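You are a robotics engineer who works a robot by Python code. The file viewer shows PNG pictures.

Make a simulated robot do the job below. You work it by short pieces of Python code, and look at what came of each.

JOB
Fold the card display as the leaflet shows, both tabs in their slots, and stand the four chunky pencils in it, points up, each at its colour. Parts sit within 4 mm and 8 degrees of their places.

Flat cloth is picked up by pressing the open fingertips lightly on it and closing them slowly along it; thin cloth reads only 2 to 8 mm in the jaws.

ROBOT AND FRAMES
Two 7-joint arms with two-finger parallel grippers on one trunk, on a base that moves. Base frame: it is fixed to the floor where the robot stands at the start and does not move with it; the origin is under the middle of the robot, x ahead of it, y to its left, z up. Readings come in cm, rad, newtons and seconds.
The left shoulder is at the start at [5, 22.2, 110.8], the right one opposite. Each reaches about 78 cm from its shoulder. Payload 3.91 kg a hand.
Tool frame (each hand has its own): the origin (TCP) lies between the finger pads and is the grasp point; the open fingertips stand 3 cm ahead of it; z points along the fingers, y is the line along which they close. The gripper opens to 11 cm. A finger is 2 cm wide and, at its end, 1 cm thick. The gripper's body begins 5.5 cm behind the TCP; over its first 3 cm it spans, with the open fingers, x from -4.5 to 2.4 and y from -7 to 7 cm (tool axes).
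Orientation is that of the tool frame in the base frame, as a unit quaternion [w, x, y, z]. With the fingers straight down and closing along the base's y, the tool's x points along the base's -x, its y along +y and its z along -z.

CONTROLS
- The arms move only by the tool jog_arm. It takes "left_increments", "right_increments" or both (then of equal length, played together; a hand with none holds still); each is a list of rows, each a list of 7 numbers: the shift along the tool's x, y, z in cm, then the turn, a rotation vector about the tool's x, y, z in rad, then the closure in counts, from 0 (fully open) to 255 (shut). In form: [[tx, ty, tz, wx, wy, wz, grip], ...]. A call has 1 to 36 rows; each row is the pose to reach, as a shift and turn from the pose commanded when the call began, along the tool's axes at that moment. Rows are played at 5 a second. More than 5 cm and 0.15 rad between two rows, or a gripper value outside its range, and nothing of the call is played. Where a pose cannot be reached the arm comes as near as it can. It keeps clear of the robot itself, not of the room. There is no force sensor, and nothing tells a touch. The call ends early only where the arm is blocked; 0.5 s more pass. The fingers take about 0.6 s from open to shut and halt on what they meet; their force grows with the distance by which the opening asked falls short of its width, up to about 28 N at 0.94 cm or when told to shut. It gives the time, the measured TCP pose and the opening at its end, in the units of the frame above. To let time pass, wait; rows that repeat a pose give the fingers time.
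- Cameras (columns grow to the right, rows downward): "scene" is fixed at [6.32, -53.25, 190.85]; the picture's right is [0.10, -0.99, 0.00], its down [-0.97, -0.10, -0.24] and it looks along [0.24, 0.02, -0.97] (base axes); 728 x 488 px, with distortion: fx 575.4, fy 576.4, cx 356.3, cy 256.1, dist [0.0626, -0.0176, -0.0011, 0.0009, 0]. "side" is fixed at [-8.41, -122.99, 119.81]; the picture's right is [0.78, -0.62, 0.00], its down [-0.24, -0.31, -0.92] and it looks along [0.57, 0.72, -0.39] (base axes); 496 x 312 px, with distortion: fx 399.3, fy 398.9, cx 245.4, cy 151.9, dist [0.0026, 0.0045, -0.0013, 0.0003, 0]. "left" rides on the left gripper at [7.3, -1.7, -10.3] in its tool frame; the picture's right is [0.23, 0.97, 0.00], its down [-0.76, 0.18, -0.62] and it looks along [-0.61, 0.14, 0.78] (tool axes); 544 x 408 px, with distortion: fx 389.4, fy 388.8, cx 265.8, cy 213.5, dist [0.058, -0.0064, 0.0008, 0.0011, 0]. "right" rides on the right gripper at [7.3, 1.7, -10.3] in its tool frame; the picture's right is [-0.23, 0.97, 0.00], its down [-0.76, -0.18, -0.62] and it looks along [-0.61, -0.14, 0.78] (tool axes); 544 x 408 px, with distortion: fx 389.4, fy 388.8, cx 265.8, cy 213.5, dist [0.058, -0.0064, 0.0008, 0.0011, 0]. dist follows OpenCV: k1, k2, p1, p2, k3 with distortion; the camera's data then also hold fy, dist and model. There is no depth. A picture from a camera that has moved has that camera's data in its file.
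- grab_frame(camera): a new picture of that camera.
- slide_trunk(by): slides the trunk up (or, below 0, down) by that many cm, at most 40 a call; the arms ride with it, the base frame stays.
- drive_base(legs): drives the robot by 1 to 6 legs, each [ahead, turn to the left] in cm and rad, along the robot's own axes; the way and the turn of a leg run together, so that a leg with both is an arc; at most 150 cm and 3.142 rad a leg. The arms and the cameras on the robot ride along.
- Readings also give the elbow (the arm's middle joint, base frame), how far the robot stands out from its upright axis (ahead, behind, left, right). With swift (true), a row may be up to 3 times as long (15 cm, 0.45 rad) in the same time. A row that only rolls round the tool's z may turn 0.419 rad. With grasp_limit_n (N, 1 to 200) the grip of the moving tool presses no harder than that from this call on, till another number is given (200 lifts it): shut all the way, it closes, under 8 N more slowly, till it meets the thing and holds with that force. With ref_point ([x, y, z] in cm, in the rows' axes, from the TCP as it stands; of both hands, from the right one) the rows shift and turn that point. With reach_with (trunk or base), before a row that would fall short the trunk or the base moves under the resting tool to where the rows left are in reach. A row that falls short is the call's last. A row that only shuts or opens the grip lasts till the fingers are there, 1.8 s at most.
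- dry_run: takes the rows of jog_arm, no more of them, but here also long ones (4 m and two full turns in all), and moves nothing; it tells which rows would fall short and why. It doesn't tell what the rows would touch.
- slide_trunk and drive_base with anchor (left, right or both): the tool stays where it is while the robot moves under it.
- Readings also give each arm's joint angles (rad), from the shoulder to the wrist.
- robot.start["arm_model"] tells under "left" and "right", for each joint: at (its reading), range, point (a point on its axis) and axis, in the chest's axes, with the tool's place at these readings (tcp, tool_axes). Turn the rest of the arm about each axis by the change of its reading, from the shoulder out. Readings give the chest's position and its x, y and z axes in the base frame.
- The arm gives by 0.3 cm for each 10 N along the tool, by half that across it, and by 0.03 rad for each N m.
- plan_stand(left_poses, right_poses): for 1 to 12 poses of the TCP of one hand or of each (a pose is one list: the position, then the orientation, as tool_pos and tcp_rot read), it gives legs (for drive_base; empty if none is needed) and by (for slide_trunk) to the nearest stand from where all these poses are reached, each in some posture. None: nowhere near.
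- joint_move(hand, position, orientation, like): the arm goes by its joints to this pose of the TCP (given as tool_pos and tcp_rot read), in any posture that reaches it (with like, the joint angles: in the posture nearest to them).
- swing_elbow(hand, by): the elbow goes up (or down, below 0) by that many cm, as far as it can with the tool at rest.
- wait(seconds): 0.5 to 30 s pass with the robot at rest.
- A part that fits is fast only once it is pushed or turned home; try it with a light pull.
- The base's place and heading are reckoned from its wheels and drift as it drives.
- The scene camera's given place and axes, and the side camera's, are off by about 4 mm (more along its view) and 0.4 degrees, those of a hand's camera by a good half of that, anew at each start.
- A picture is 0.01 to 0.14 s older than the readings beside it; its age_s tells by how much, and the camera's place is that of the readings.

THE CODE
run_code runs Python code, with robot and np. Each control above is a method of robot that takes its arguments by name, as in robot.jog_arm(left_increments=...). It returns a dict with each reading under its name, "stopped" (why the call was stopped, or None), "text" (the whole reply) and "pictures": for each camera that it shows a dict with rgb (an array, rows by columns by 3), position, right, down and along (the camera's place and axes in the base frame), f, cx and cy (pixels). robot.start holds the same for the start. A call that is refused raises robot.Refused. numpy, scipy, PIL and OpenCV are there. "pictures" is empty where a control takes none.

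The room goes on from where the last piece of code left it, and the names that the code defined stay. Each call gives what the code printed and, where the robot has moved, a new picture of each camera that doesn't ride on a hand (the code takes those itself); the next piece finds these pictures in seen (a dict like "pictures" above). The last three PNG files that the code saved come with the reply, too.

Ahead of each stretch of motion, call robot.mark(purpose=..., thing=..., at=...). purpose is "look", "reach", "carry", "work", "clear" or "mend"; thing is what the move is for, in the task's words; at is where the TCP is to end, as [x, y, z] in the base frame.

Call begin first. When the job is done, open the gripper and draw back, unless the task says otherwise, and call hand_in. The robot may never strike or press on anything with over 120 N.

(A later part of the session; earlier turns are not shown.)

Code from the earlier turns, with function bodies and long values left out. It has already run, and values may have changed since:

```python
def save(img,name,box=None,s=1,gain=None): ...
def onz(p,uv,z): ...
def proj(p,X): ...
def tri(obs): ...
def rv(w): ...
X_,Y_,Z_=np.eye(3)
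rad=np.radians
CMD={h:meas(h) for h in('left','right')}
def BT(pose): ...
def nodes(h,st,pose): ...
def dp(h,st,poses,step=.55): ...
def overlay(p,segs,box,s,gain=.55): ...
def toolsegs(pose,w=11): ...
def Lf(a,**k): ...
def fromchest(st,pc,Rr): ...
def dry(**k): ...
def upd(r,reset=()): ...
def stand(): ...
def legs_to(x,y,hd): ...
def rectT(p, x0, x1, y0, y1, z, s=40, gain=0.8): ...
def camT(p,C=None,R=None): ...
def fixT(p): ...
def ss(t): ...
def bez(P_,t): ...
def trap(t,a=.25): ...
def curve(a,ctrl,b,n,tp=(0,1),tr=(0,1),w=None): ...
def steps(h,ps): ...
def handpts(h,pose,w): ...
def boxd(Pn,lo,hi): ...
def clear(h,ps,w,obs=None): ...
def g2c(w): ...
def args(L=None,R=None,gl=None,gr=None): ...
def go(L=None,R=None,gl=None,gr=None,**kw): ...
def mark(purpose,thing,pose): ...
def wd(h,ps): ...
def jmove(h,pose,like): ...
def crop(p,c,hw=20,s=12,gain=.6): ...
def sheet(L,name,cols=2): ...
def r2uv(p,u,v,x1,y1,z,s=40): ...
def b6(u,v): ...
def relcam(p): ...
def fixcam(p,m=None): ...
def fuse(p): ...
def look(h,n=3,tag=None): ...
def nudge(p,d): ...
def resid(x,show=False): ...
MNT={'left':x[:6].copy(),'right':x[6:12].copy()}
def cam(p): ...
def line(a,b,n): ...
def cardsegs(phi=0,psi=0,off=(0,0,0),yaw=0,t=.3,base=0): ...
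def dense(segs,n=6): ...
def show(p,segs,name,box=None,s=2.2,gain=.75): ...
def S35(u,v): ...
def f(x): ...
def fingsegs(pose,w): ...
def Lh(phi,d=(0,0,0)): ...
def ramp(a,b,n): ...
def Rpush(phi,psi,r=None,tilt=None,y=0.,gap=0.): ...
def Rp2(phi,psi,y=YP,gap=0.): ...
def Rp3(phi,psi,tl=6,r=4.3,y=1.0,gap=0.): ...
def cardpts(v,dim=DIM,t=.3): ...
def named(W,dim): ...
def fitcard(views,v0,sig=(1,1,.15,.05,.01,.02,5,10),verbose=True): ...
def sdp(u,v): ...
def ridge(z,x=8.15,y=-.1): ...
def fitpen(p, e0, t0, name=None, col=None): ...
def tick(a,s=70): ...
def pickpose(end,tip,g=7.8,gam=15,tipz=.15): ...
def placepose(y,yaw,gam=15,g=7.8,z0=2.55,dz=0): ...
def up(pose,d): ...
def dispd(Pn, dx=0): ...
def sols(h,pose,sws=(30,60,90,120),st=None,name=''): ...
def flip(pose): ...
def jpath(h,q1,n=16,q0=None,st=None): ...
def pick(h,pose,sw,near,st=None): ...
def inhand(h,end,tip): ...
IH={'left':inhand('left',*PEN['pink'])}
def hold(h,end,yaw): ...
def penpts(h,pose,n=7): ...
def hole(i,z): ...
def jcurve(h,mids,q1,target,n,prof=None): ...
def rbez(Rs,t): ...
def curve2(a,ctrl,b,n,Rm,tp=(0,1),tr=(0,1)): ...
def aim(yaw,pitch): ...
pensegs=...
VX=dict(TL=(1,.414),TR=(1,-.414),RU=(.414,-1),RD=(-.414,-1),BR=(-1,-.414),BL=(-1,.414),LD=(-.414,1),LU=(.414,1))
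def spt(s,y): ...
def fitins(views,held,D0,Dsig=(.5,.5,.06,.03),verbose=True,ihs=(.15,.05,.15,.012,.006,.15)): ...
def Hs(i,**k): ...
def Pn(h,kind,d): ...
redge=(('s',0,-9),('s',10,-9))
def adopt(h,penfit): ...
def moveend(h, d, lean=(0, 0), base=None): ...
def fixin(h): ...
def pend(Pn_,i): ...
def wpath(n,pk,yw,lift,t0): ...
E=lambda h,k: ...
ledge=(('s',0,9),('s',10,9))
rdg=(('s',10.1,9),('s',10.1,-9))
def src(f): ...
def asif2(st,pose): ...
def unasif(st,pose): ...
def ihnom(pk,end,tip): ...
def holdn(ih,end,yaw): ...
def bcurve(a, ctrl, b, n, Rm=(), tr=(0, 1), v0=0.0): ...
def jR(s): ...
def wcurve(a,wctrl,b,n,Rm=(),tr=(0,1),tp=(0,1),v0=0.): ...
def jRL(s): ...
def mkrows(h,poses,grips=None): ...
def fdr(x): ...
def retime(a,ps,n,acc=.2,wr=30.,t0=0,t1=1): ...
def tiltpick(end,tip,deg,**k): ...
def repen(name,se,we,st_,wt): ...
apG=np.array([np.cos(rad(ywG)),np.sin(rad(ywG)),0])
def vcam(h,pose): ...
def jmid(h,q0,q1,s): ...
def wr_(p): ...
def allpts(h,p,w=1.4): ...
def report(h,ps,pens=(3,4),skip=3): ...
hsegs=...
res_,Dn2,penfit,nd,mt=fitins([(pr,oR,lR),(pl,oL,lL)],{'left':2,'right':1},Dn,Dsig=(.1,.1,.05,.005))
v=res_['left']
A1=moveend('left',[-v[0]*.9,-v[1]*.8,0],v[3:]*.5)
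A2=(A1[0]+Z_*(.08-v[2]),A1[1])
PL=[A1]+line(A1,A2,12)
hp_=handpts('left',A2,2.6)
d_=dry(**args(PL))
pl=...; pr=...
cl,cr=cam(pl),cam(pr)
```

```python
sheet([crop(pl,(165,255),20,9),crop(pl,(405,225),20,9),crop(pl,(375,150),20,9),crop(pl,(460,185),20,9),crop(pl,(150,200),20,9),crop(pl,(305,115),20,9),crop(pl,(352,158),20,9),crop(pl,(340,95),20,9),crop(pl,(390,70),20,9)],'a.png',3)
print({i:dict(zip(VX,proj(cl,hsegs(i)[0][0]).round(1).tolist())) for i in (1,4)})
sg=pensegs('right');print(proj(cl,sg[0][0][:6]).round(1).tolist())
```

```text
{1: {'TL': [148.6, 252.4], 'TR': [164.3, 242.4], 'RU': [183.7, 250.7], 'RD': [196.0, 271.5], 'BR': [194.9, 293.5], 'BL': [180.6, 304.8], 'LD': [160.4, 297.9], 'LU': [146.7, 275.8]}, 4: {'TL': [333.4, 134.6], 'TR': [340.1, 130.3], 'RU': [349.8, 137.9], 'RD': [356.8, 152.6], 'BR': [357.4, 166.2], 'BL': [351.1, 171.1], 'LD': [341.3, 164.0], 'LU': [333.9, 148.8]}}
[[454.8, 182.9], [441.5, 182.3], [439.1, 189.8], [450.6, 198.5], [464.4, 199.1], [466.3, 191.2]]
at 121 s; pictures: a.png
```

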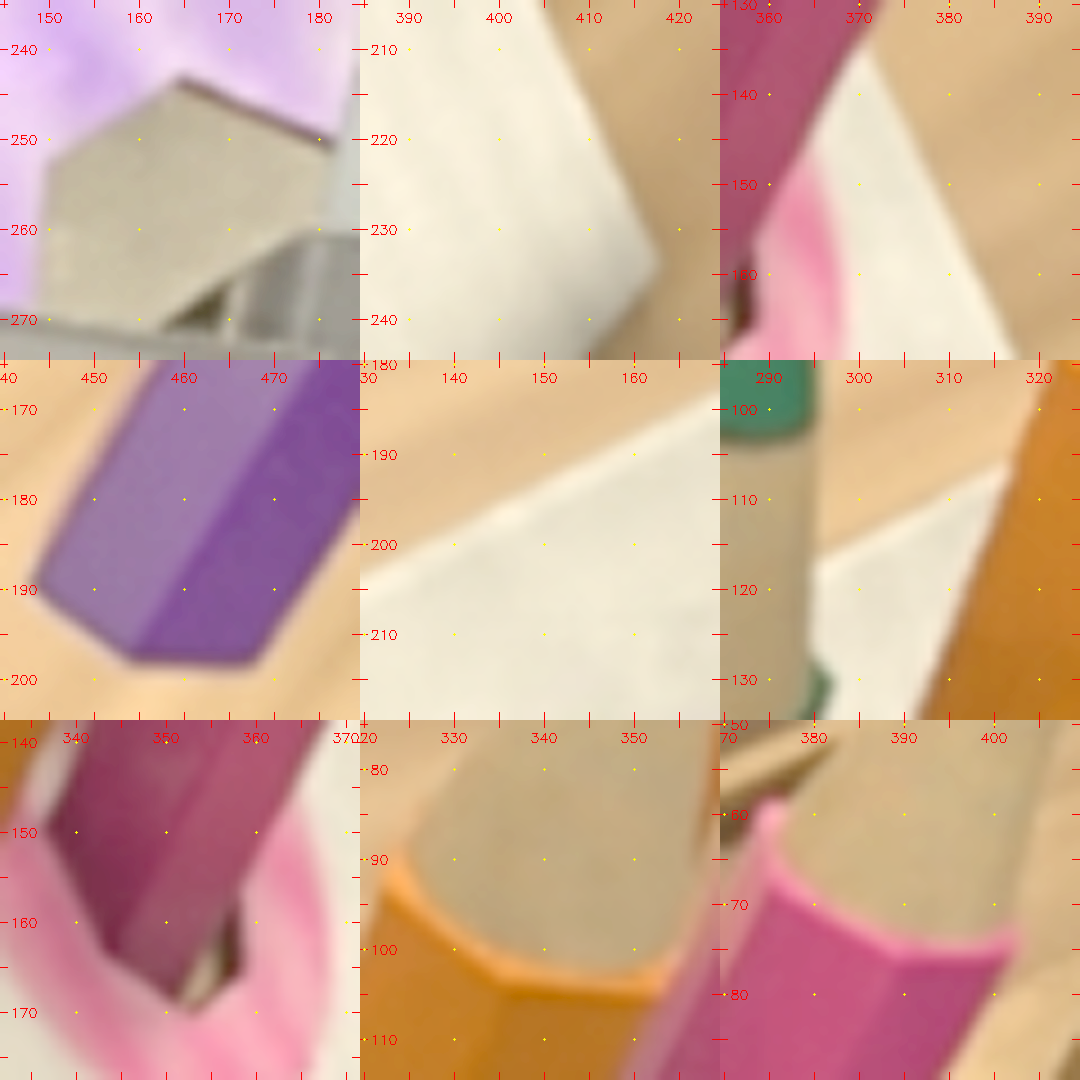

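```python
oR={**Hs(2,RD=(158,186.3),BR=(151.8,196.3),BL=(142.6,196.2),LD=(135.9,186)),('s',10.1,-9):(311.4,126),('right','tip'):(232,64.3),('left','tip'):(83,95.3)}
lR=[(E('left',0),(145,174.7)),(E('left',0),(152,183.5)),(E('left',1),(150,165.3)),(E('left',5),(144,188.5)),(ledge,(63.2,275)),(ledge,(62.6,255))]
oL={('left','tip'):(292.5,72.5),**Pn('left','t',{5:(287,140.5),4:(264,136.5),3:(255,121.5)}),**Hs(1,TL=(149.7,252.3),TR=(164.6,242.7)),**Hs(4,BR=(359,165.3),BL=(352.6,170.4),LD=(343,163.5)),('s',10.1,9):(56.5,242),
    **Pn('right','b',{2:(443,190),3:(454.3,198.3),4:(467.8,199)})}
lL=[(E('left',5),(255,235)),(redge,(410,216)),(redge,(380,153.5)),(rdg,(140,198)),(rdg,(160,187)),(rdg,(305,111.7))]
res_,Dn3,penfit,nd,mt=fitins([(pr,oR,lR),(pl,oL,lL)],{'left':2,'right':1},Dn2,Dsig=(.1,.1,.05,.005))
def fitcam(p,nd,mt):
    h=p['hand'];q=dict(p);q['tool']=(BT(p['cmd'])[0]+nd[h][:3],rv(nd[h][3:])@BT(p['cmd'])[1]);return fixcam(q,MNT[h]+mt[h])
cl,cr=fitcam(pl,nd,mt),fitcam(pr,nd,mt)
print('green',tri([(cl,(292.5,72.5)),(cr,(83,95.3))]));print('orange',tri([(cl,(360.6,44)),(cr,(152.3,90.2))]))
```

```text
right rms 0.16 [] [ 0.4  0.3 -0.9  0.2  0.2  0. ]
left rms 0.28 [] [ 0.2  0.3  0.2 -0.2 -0.7  0.3]
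D [ 0.329  0.051 -0.081  0.015] dims [ 1.15  0.85  0.76  9.35 11.4 ]
left end - hole foot [ 0.046 -0.146  0.023] lean [-0.004  0.01 ] sd [0.034 0.055 0.062 0.005 0.006] nudge [-0.017  0.001  0.035 -0.    -0.001  0.001] inhand [-0.023  0.003 -0.014  0.011 -0.004  0.006]
right end - hole foot [ -5.722 -15.134   4.446] lean [0.134 0.032] sd [0.057 0.069 0.048 0.009 0.007] nudge [ 0.009 -0.02  -0.006  0.001  0.001 -0.001] inhand [-0.064  0.008 -0.067  0.002 -0.001  0.004]
{'left': array([ 0.007,  0.   , -0.008,  0.   ,  0.   ,  0.001]), 'right': array([ 0.004, -0.002,  0.019,  0.   ,  0.   ,  0.001])}
green (array([ 6.084,  2.203, 11.34 ]), [0.0, 0.0])
orange (array([ 6.105, -1.857, 11.383]), [0.01, 0.01])
at 121 s; pictures: none, as the robot has not moved
```

```python
DOFF=Dn3[:3].copy();DOFF[2]=-.06;DYAW=Dn3[3]
Lc=BT(CMD['left']);Rc0=BT(CMD['right'])
VL2=(np.array([1,18.5,12.]),aim(-62,17))
rel=[(Lc[0]-d*apG+z_*Z_,Lc[1]) for d,z_ in ((0,0),(.4,0),(1.5,0.05),(2.9,.25))]
PL=rel+bcurve(rel[-1],[rel[-1][0]-3*apG+.8*Z_],VL2,10,v0=.8);PL+=[VL2]*(22-len(PL))
gl=[g2c(2.7)]*5+list(np.linspace(g2c(2.7),g2c(6),7))+[g2c(6)]*10
ywP=15;apP=np.array([np.cos(rad(ywP)),np.sin(rad(ywP)),0])
IH['right']=(IH['right'][0]+np.array([-.03,0,-.06]),IH['right'][1])
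HP1=hold('right',hole(1,5.1)-1.8*apP,ywP);IP1=hold('right',hole(1,0),ywP);MP1=hold('right',hole(1,4.85),ywP)
PR=curve(Rc0,[np.array([-1,3.5,14.])],HP1,22,tp=(.28,1),tr=(.28,.9))
wl=[11*(1-g/255) for g in gl]
print('L',steps('left',PL),[round(float(min(pend(handpts('left',p,w),i) for i in (2,3))),1) for p,w in zip(PL,wl)],round(min(dispd(handpts('left',p,w),.3) for p,w in zip(PL,wl)),2))
report('right',PR,(2,3,4),0)
print('hands',[round(float(np.linalg.norm(handpts('left',a,w)[:,None]-allpts('right',b)[None],axis=2).min()),1) for a,b,w in zip(PL+[VL2]*2,PR+[MP1,IP1],wl+[6,6])])
hp_=handpts('right',IP1,2.5);print('at full depth: green',pend(hp_,2),'disp',dispd(hp_,.3))
q=vcam('left',VL2);print(proj(q,[hole(1,4.4),hole(1,5.1)-1.8*apP,hole(1,0),hole(1,11.4),hole(2,11.4),spt(10.1,9)+DOFF,spt(0,9)+DOFF]).round())
print(dry(**args(PL,PR,gl,None)))
print(dry(**args(None,PR+[MP1]+line(MP1,IP1,4)+[(IP1[0]-4*apP,IP1[1]),(IP1[0]-8*apP+2*Z_-3*Y_,IP1[1])])))
```

```text
L (np.float64(1.7), np.float64(0.032)) [0.6, 0.6, 0.9, 1.9, 2.8, 3.9, 5.3, 6.7, 8.1, 9.5, 10.8, 11.9, 12.6, 12.8, 12.8, 12.8, 12.8, 12.8, 12.8, 12.8, 12.8, 12.8] 0.77
right (np.float64(1.75), np.float64(0.014)) (np.float64(26.1), np.float64(29.4)) {'table': 3.7} leaflet 22.7 disp 0.9 pens 1.6
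hands [8.3, 8.4, 8.9, 9.7, 10.4, 11.5, 12.6, 13.3, 13.6, 13.5, 13.1, 12.7, 12.1, 11.1, 10.0, 9.0, 8.2, 7.5, 7.1, 6.7, 6.5, 6.4, 5.0, 4.5]
at full depth: green 1.0428043672937892 disp 1.4707816964322338
[[271. 116.]
 [299. 118.]
 [257. 159.]
 [302.  15.]
 [334. -12.]
 [221.  96.]
 [307. 220.]]
every row is in reach
every row is in reach
at 121 s; pictures: scene, side
```

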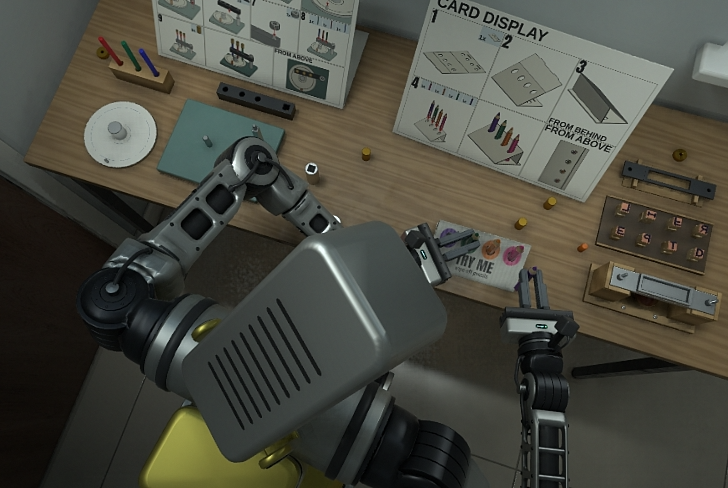

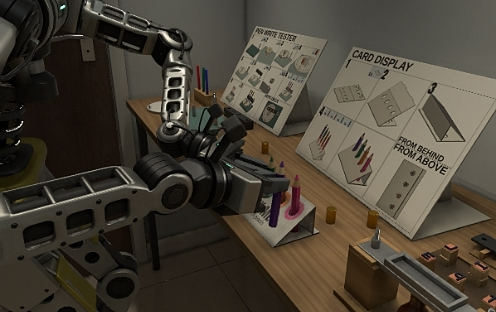

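```python
PR=curve(Rc0,[np.array([-1.5,4,14.2])],HP1,15,tr=(0,.9));report('right',PR,(2,3,4),0)
d_=dry(**args(None,PR));print(d_)
mark('clear','green pencil',VL2)
r=go(PL[:14],None,gl[:14])
if not r['stopped'] and d_.startswith('every'):
    mark('carry','purple pencil',HP1)
    r=go(None,PR)
pl=look('left',5);pr=look('right',5)
show(pl,pensegs('right')+hsegs(1),'left.png');show(pr,pensegs('right')+hsegs(1),'right.png')
```

```text
right (np.float64(1.86), np.float64(0.014)) (np.float64(25.7), np.float64(29.3)) {'table': 3.7} leaflet 22.7 disp 0.9 pens 1.7
every row is in reach
left at [ 0.91 18.47 12.09] err [-0.09 -0.03  0.09] rot err [0.004 0.002 0.001] w 6.03 q [1.419, 0.576, -2.218, 2.194, -0.606, -0.836, -1.189] elbow [ 1. 58. 32.]
left joints allow a turn about the tool's z of [2.094, -6.109]
t 124.5 chest [2.12, -40.09, 115.17]
right at [ 1.79  5.27 13.42] err [-0.07 -0.05  0.07] rot err [-0.     0.002 -0.007] w 1.42 q [-0.4, 0.211, -0.089, 2.316, -2.583, 0.532, -0.375] elbow [-44.  -1.  10.]
right joints allow a turn about the tool's z of [0.698, -2.967]
t 127.8 chest [2.06, -40.19, 115.19]
at 128 s; pictures: scene, side, left.png, right.png
```

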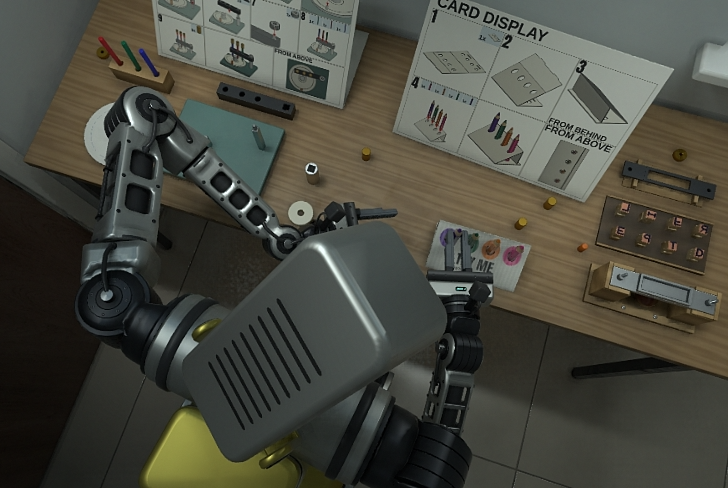

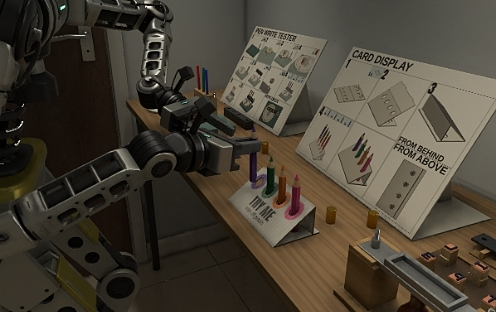

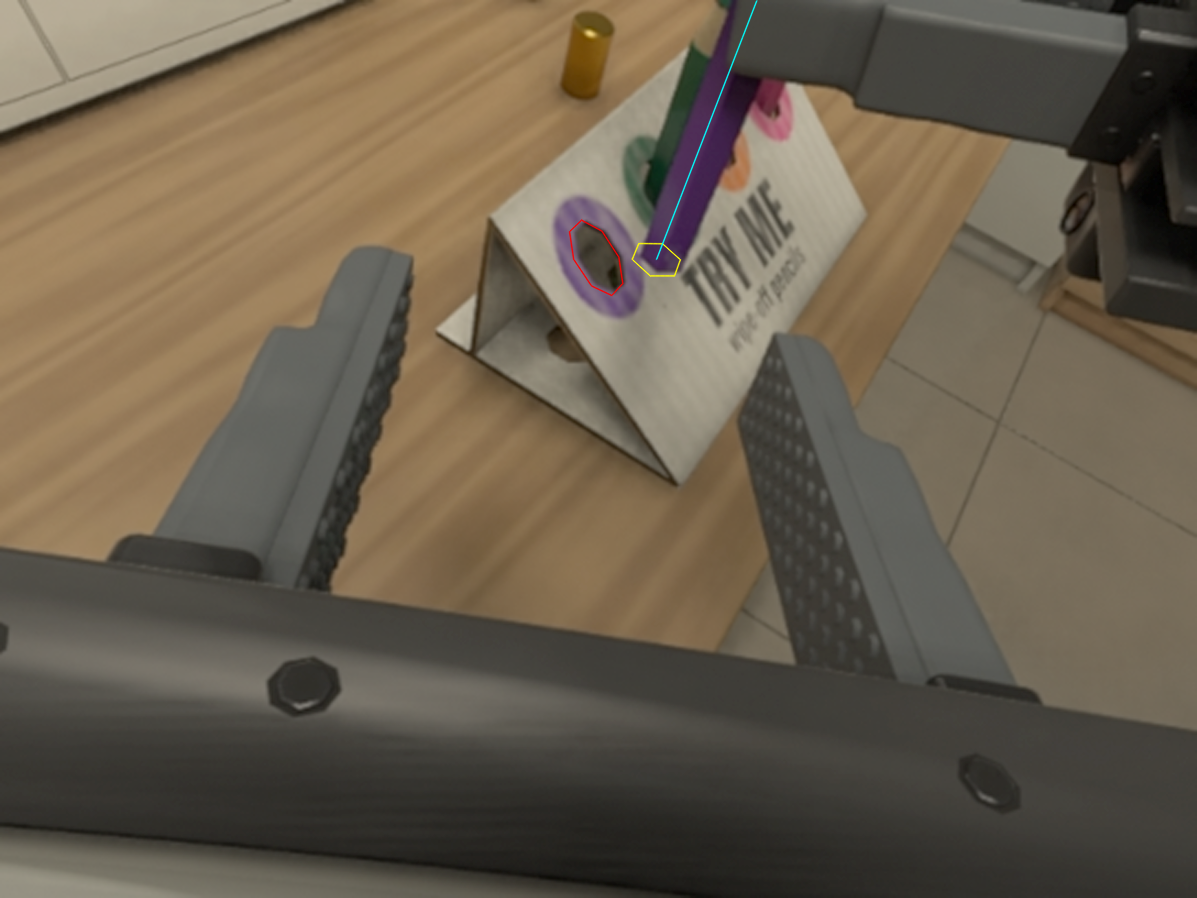

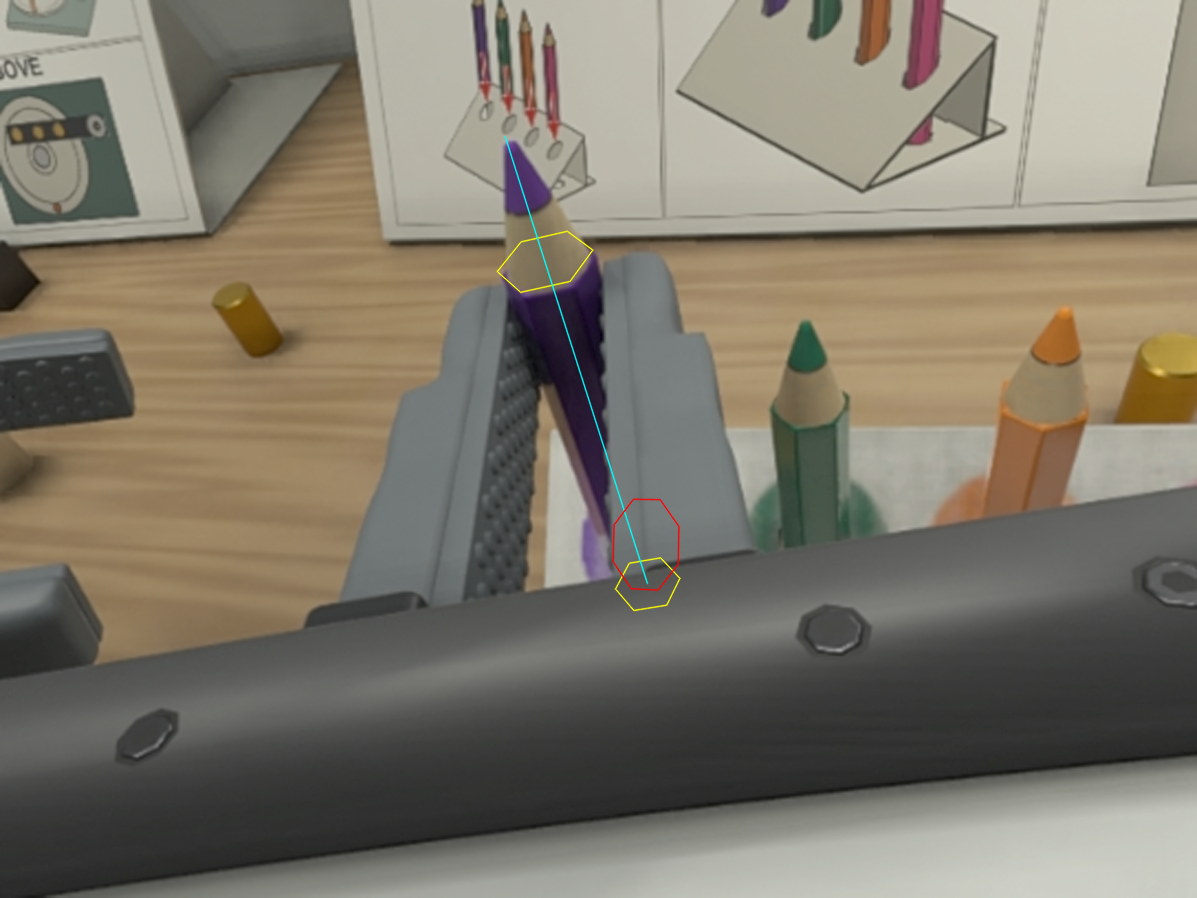

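```python
sheet([crop(pl,(272,117),22,12),crop(pl,(305,105),22,12),crop(pl,(232,105),22,12),crop(pl,(330,45),22,12)],'a.png',2)
sheet([crop(pr,(255,205),22,9),crop(pr,(262,245),22,9),crop(pr,(240,80),22,9),crop(pr,(250,128),22,9),crop(pr,(338,200),22,9),crop(pr,(520,200),22,9),crop(pl,(385,90),22,9),crop(pl,(300,205),22,9),crop(pl,(300,40),22,9)],'c.png',3)
for h,p in (('left',pl),('right',pr)):
    sg=pensegs('right');print(h,'b',proj(cam(p),sg[0][0][:6]).round(1).tolist(),'t',proj(cam(p),sg[1][0][:6]).round(1).tolist())
print(dict(zip(VX,proj(cam(pl),hsegs(1)[0][0]).round(1).tolist())))
```

```text
left b [[300.7, 110.3], [289.9, 110.2], [286.9, 117.4], [295.1, 124.9], [306.1, 124.9], [308.8, 117.5]] t [[360.5, -44.0], [345.6, -46.0], [342.6, -39.2], [355.1, -30.1], [370.4, -28.2], [372.8, -35.3]]
right b [[308.6, 262.4], [299.8, 253.1], [285.5, 255.5], [279.3, 267.2], [287.6, 277.0], [302.6, 274.6]] t [[269.0, 113.2], [257.4, 104.6], [236.4, 109.5], [225.6, 123.0], [236.2, 132.4], [258.6, 127.4]]
{'TL': [258.4, 104.8], 'TR': [263.9, 99.6], 'RU': [273.2, 104.6], 'RD': [280.8, 116.4], 'BR': [282.6, 128.4], 'BL': [277.6, 133.8], 'LD': [268.4, 129.5], 'LU': [260.3, 117.4]}
at 128 s; pictures: a.png, c.png
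```

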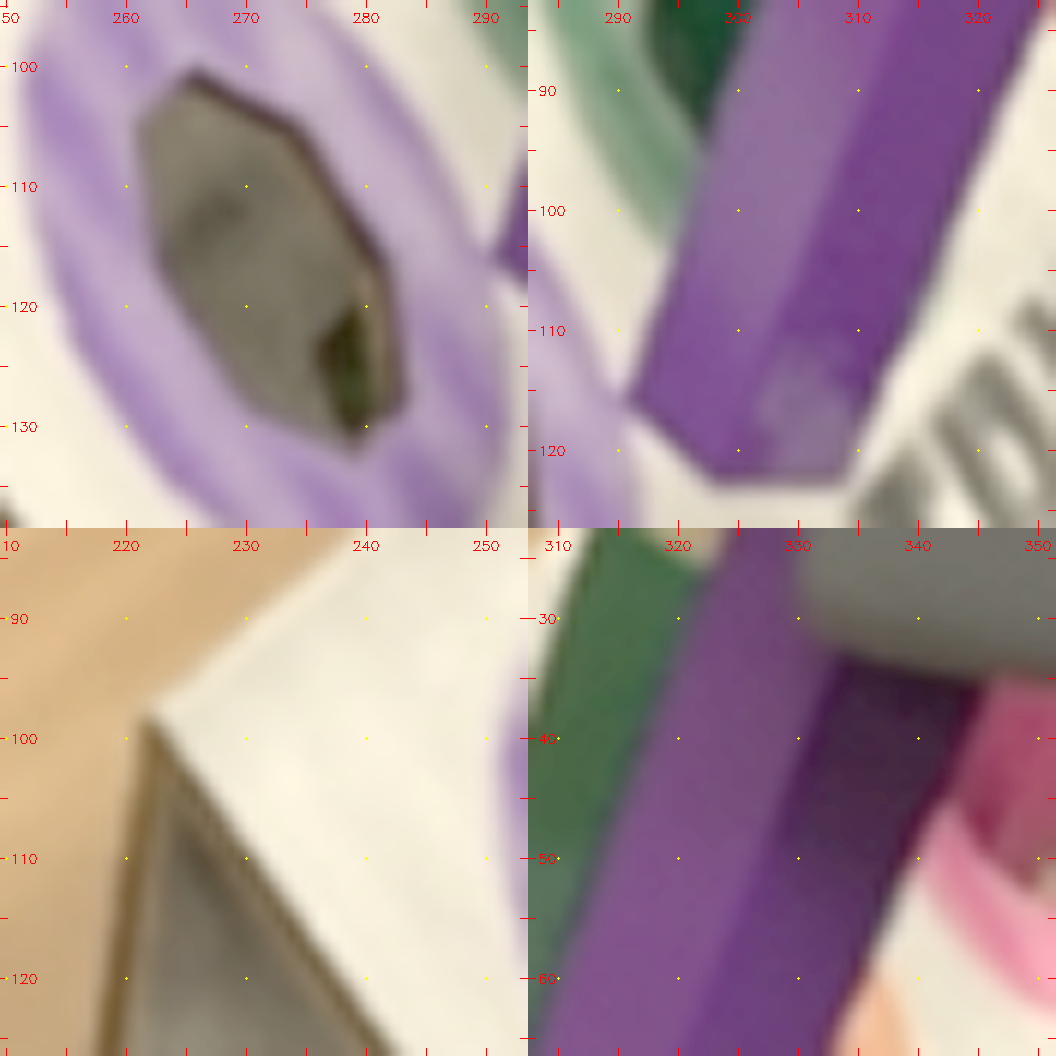

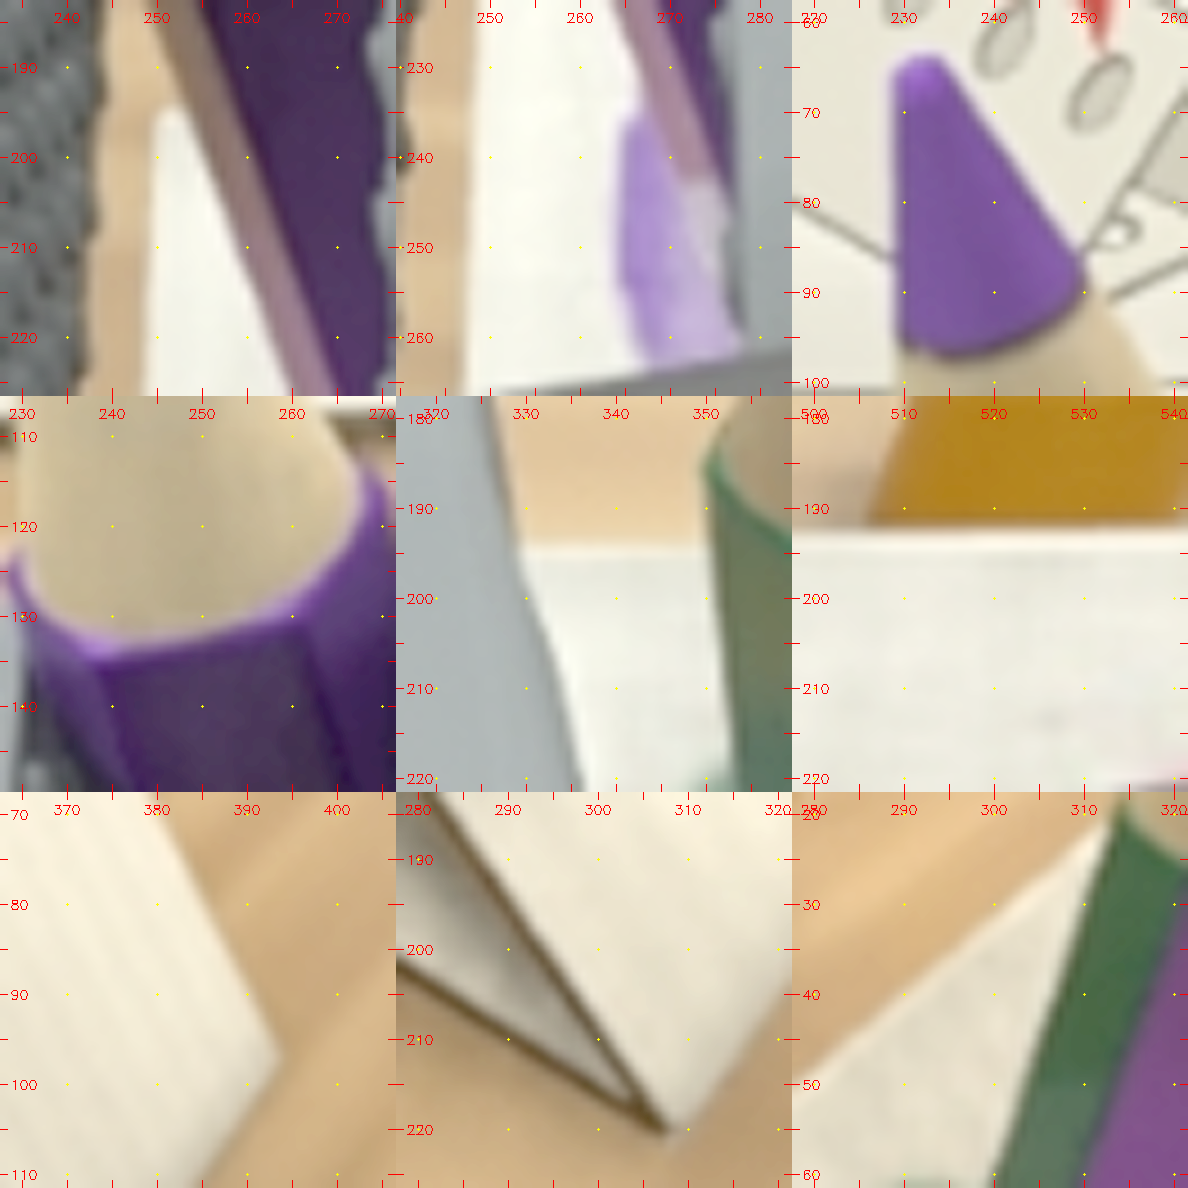

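```python
oL={**Hs(1,TL=(260.7,104.6),TR=(265.7,99.8),RU=(274.6,104.7),RD=(282.2,116.3),BR=(283.7,128),BL=(279,132.8),LD=(270.2,128.4),LU=(262.4,116.6)),
    **Pn('right','b',{2:(290.3,116),3:(297.8,123.1),4:(308.8,123)}),('s',10.1,9):(222.3,96.8)}
lL=[(E('right',2),(314.5,50)),(E('right',2),(321,31.5)),(E('right',3),(331.5,40)),(E('right',4),(340,50)),(E('right',4),(320.5,95.5)),(rdg,(290,39.7)),(redge,(385,80)),(ledge,(240,122)),(ledge,(291,195))]
oR={('right','tip'):(232,65),**Pn('right','t',{4:(238,134.8),5:(260.5,130.3),3:(228.3,124.5)}),('s',10.1,9):(249.8,194.3)}
lR=[(E('right',4),(262.5,205)),(E('right',3),(258,206.5)),(E('right',3),(264,224)),(ledge,(248.6,220)),(ledge,(247.3,260)),(rdg,(340,193.7)),(rdg,(520,192.3))]
res_,Dn4,penfit,nd,mt=fitins([(pr,oR,lR),(pl,oL,lL)],{'right':1},Dn3,Dsig=(.15,.15,.05,.006))
print('expected',(-1.8*apP).round(3))
```

```text
right rms 0.19 [] [-0.2  0.1 -0.3 -0.1  0.1 -0.1 -0.1]
left rms 0.22 [] [ 0.2 -0.1  0.3 -0.4 -0.3 -0.1  0.4 -0.1 -0.2]
D [ 0.335  0.142 -0.075  0.013] dims [ 1.13  0.83  0.76  9.29 11.36]
right end - hole foot [-1.772 -0.548  5.135] lean [-0.007 -0.006] sd [0.028 0.036 0.039 0.005 0.005] nudge [-0.012 -0.031  0.03   0.001  0.001 -0.001] inhand [-0.008  0.006 -0.057  0.009  0.003 -0.022]
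{'left': array([-0.008, -0.001,  0.017,  0.001, -0.001,  0.001]), 'right': array([ 0.005,  0.001, -0.   , -0.   , -0.   ,  0.   ])}
expected [-1.739 -0.466 -0.   ]
at 128 s; pictures: none, as the robot has not moved
```

```python
v=res_['right'];cur=BT(CMD['right'])
MP=moveend('right',[-v[0],-v[1],4.85-v[2]],v[3:]*.7)
PR=curve(cur,[MP[0]+np.array([0,0,.3])],MP,5)
mark('carry','purple pencil',MP)
r=go(None,PR)
pl=look('left',5);pr=look('right',5)
sheet([crop(pl,(272,112),22,12),crop(pl,(232,105),22,12),crop(pl,(295,50),22,12),crop(pl,(385,90),22,12)],'a.png',2)
sheet([crop(pr,(255,215),22,9),crop(pr,(262,250),22,9),crop(pr,(240,80),22,9),crop(pr,(250,128),22,9),crop(pr,(345,215),22,9),crop(pr,(520,215),22,9)],'c.png',3)
save(pr['rgb'],'right.png',s=2,gain=.8)
for h,p in (('left',pl),('right',pr)):
    sg=pensegs('right');print(h,'b',proj(cam(p),sg[0][0][:6]).round(1).tolist(),'t',proj(cam(p),sg[1][0][:6]).round(1).tolist())
```

```text
right at [ 3.6   5.86 13.02] err [-0.07 -0.04 -0.06] rot err [ 0.005 -0.003 -0.007] w 1.42 q [-0.332, 0.176, -0.112, 2.258, -2.609, 0.55, -0.38] elbow [-42.  -0.   9.]
right joints allow a turn about the tool's z of [0.698, -2.967]
t 128.9 chest [2.06, -40.19, 115.19]
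left b [[273.9, 104.3], [262.9, 104.2], [259.5, 111.2], [267.4, 118.6], [278.6, 118.6], [281.7, 111.4]] t [[320.2, -51.3], [304.9, -53.4], [301.0, -46.8], [312.9, -37.9], [328.6, -35.9], [331.9, -42.8]]
right b [[308.7, 262.3], [299.9, 253.0], [285.5, 255.4], [279.2, 267.2], [287.6, 277.0], [302.7, 274.6]] t [[268.0, 110.4], [256.3, 102.0], [235.1, 106.9], [224.2, 120.4], [234.8, 129.7], [257.5, 124.6]]
at 129 s; pictures: scene, side, a.png, c.png, right.png
```

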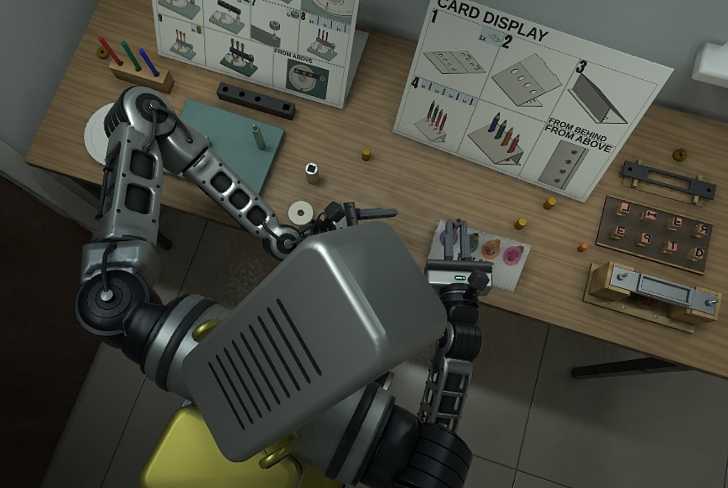

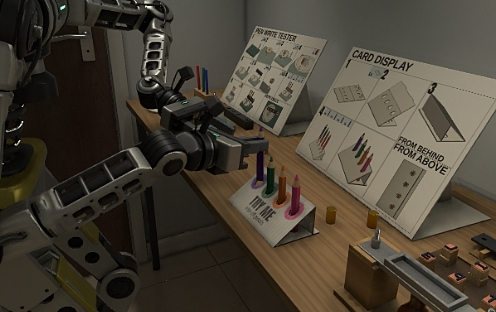

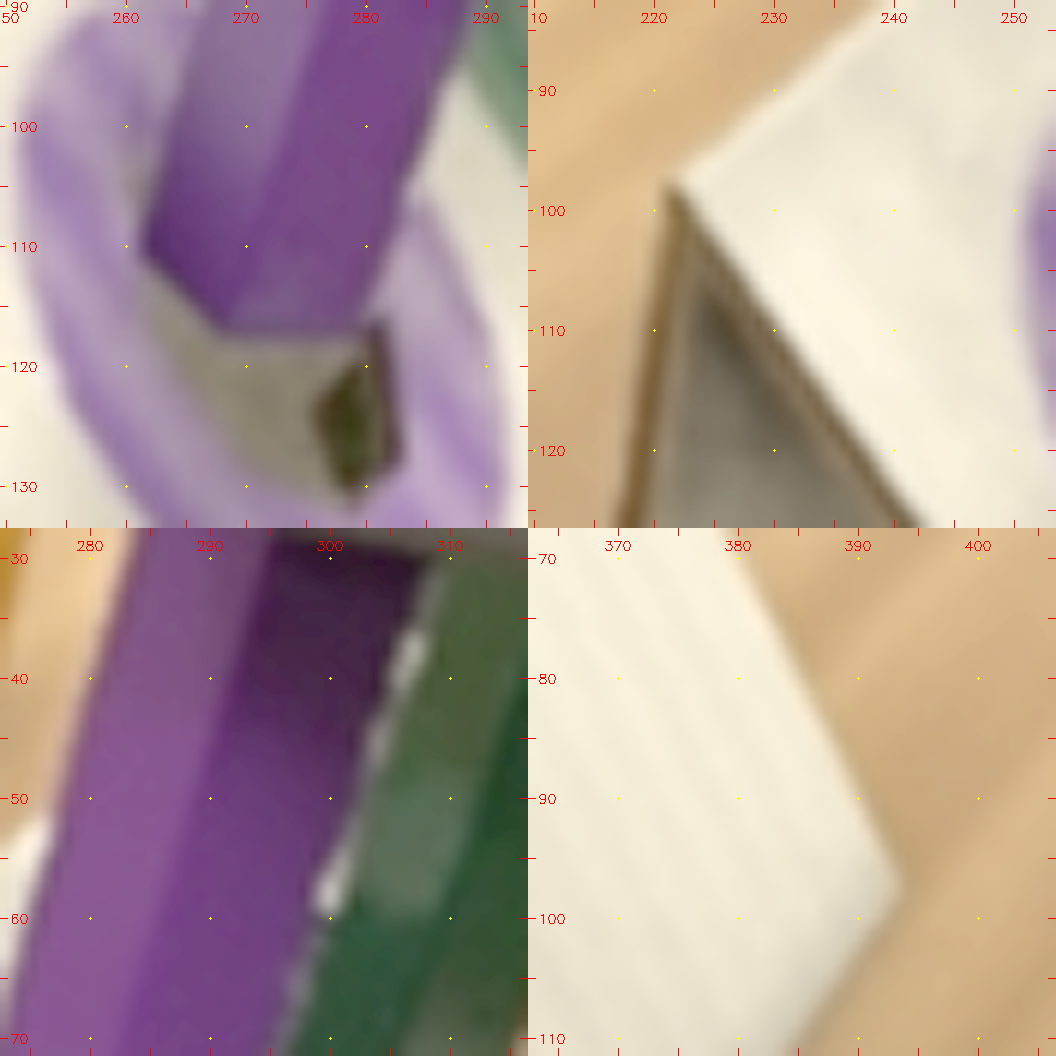

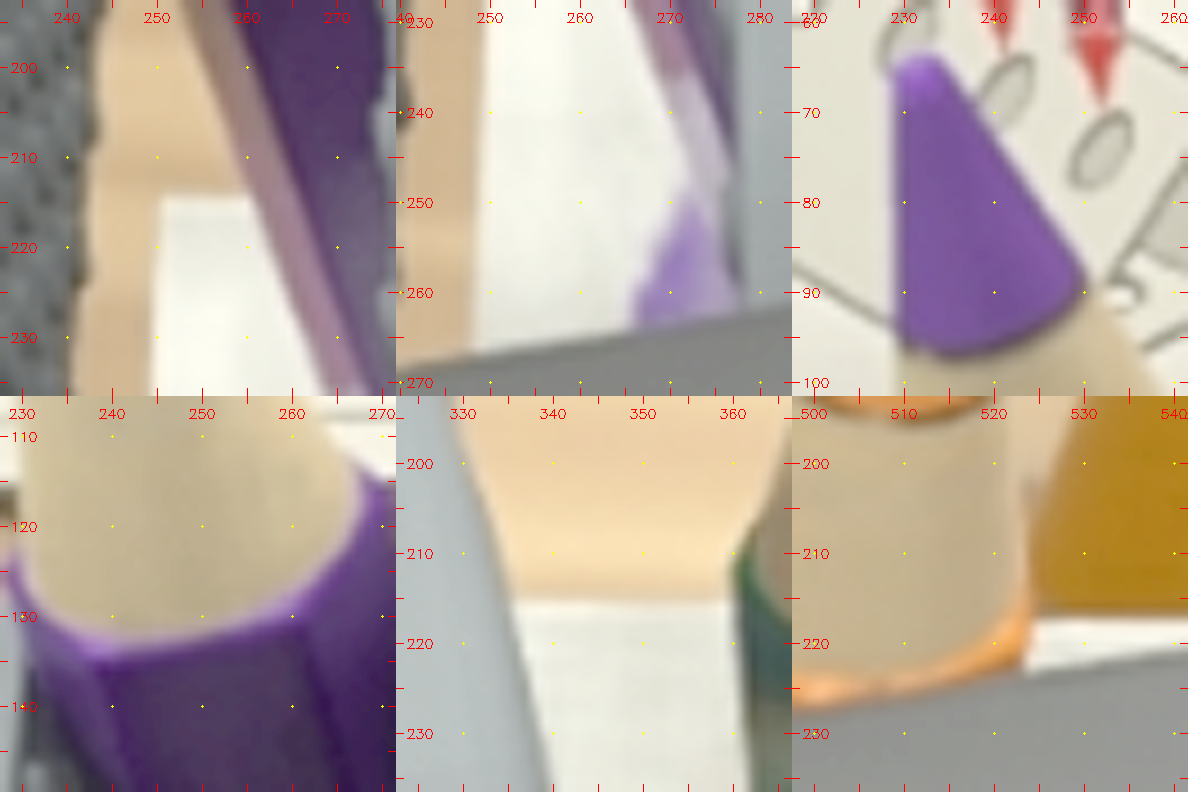

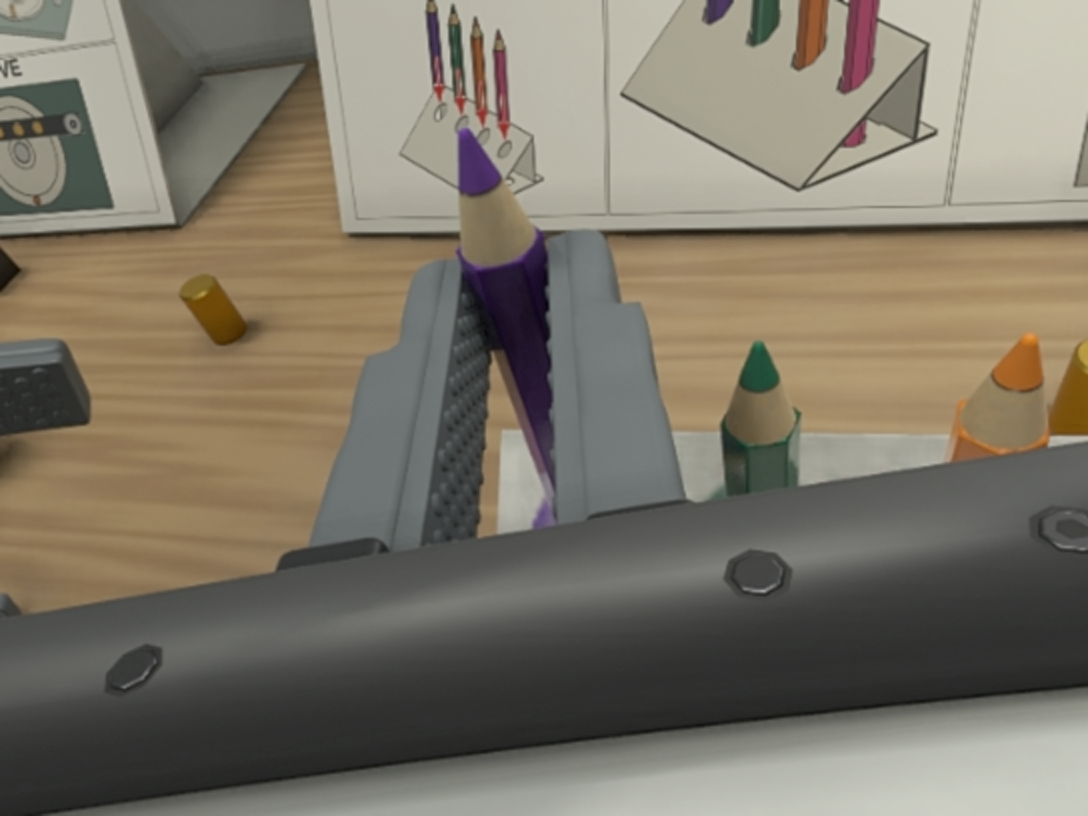

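```python
oL={**Hs(1,TL=(260.4,104.5),RD=(281.9,116.2),BR=(283.4,127.9),BL=(278.7,132.7),LD=(269.9,128.3)),
    **Pn('right','b',{2:(261,110.3),3:(268,117.3),4:(279.2,117.2)}),('s',10.1,9):(222,96.7)}
lL=[(E('right',2),(280.3,40)),(E('right',2),(275.2,59.5)),(E('right',3),(291.5,40)),(E('right',4),(305,40)),(E('right',4),(286,97)),(rdg,(235,85.2)),(redge,(384.8,80)),(ledge,(239.8,122))]
oR={('right','tip'):(232,65),**Pn('right','t',{4:(238,134.8),5:(260.5,130.3),3:(228.3,124.5)}),('s',10.1,9):(250.3,214.3)}
lR=[(E('right',4),(262.5,205)),(E('right',3),(258,206.5)),(E('right',3),(264,224)),(ledge,(249.5,232)),(ledge,(248.3,260)),(rdg,(347,215.2)),(rdg,(533,217))]
res_,Dn5,penfit,nd,mt=fitins([(pr,oR,lR),(pl,oL,lL)],{'right':1},Dn4,Dsig=(.1,.1,.05,.005))
```

```text
right rms 0.22 [] [-0.1  0.  -0.3  0.1 -0.1  0.  -0.3]
left rms 0.29 [] [ 0.2  0.4 -0.2 -0.3 -0.2 -0.5  0.4 -0.1]
D [ 0.341  0.154 -0.062  0.013] dims [ 1.14  0.84  0.76  9.31 11.39]
right end - hole foot [0.039 0.044 4.782] lean [-0.003 -0.004] sd [0.027 0.033 0.039 0.005 0.005] nudge [-0.004  0.002  0.007  0.003  0.001 -0.003] inhand [-0.041  0.001 -0.027  0.009  0.004 -0.029]
{'left': array([-0.009,  0.001,  0.018,  0.001, -0.001,  0.001]), 'right': array([ 0.004, -0.001,  0.002, -0.001, -0.   ,  0.   ])}
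at 129 s; pictures: none, as the robot has not moved
```

```python
v=res_['right'];DOFF=Dn5[:3].copy();DYAW=Dn5[3]
A1=moveend('right',[-v[0]*.8,-v[1]*.8,0],v[3:]*.5);A2=(A1[0]+Z_*(.07-v[2]),A1[1])
PR=[(p[0]+(A1[0]-BT(CMD['right'])[0])*0,p[1]) for p in line(A1,A2,12)]
hp_=handpts('right',A2,2.5);print('disp',dispd(hp_,.3),'green',pend(hp_,2))
d_=dry(**args(None,PR));print(d_)
if d_.startswith('every'):
    mark('work','purple pencil',A2)
    r=go(None,PR)
    pl=look('left',4);pr=look('right',4)
    save(pl['rgb'],'left.png',s=2,gain=.8);save(pr['rgb'],'right.png',s=2,gain=.8)
    sheet([crop(pl,(258,155),22,12),crop(pl,(232,105),22,12),crop(pr,(240,80),22,12),crop(pl,(272,117),22,12)],'a.png',2)
```

```text
disp 1.5366475601306377 green 1.0449443422888416
every row is in reach
right at [3.74 5.92 8.49] err [0.09 0.03 0.12] rot err [ 0.    -0.001 -0.004] w 1.42 q [-0.353, 0.227, -0.159, 2.121, -2.548, 0.377, -0.445] elbow [-43.  -1.   9.]
right joints allow a turn about the tool's z of [0.873, -2.967]
t 131.6 chest [2.05, -40.19, 115.19]
at 132 s; pictures: scene, side, left.png, right.png, a.png
```

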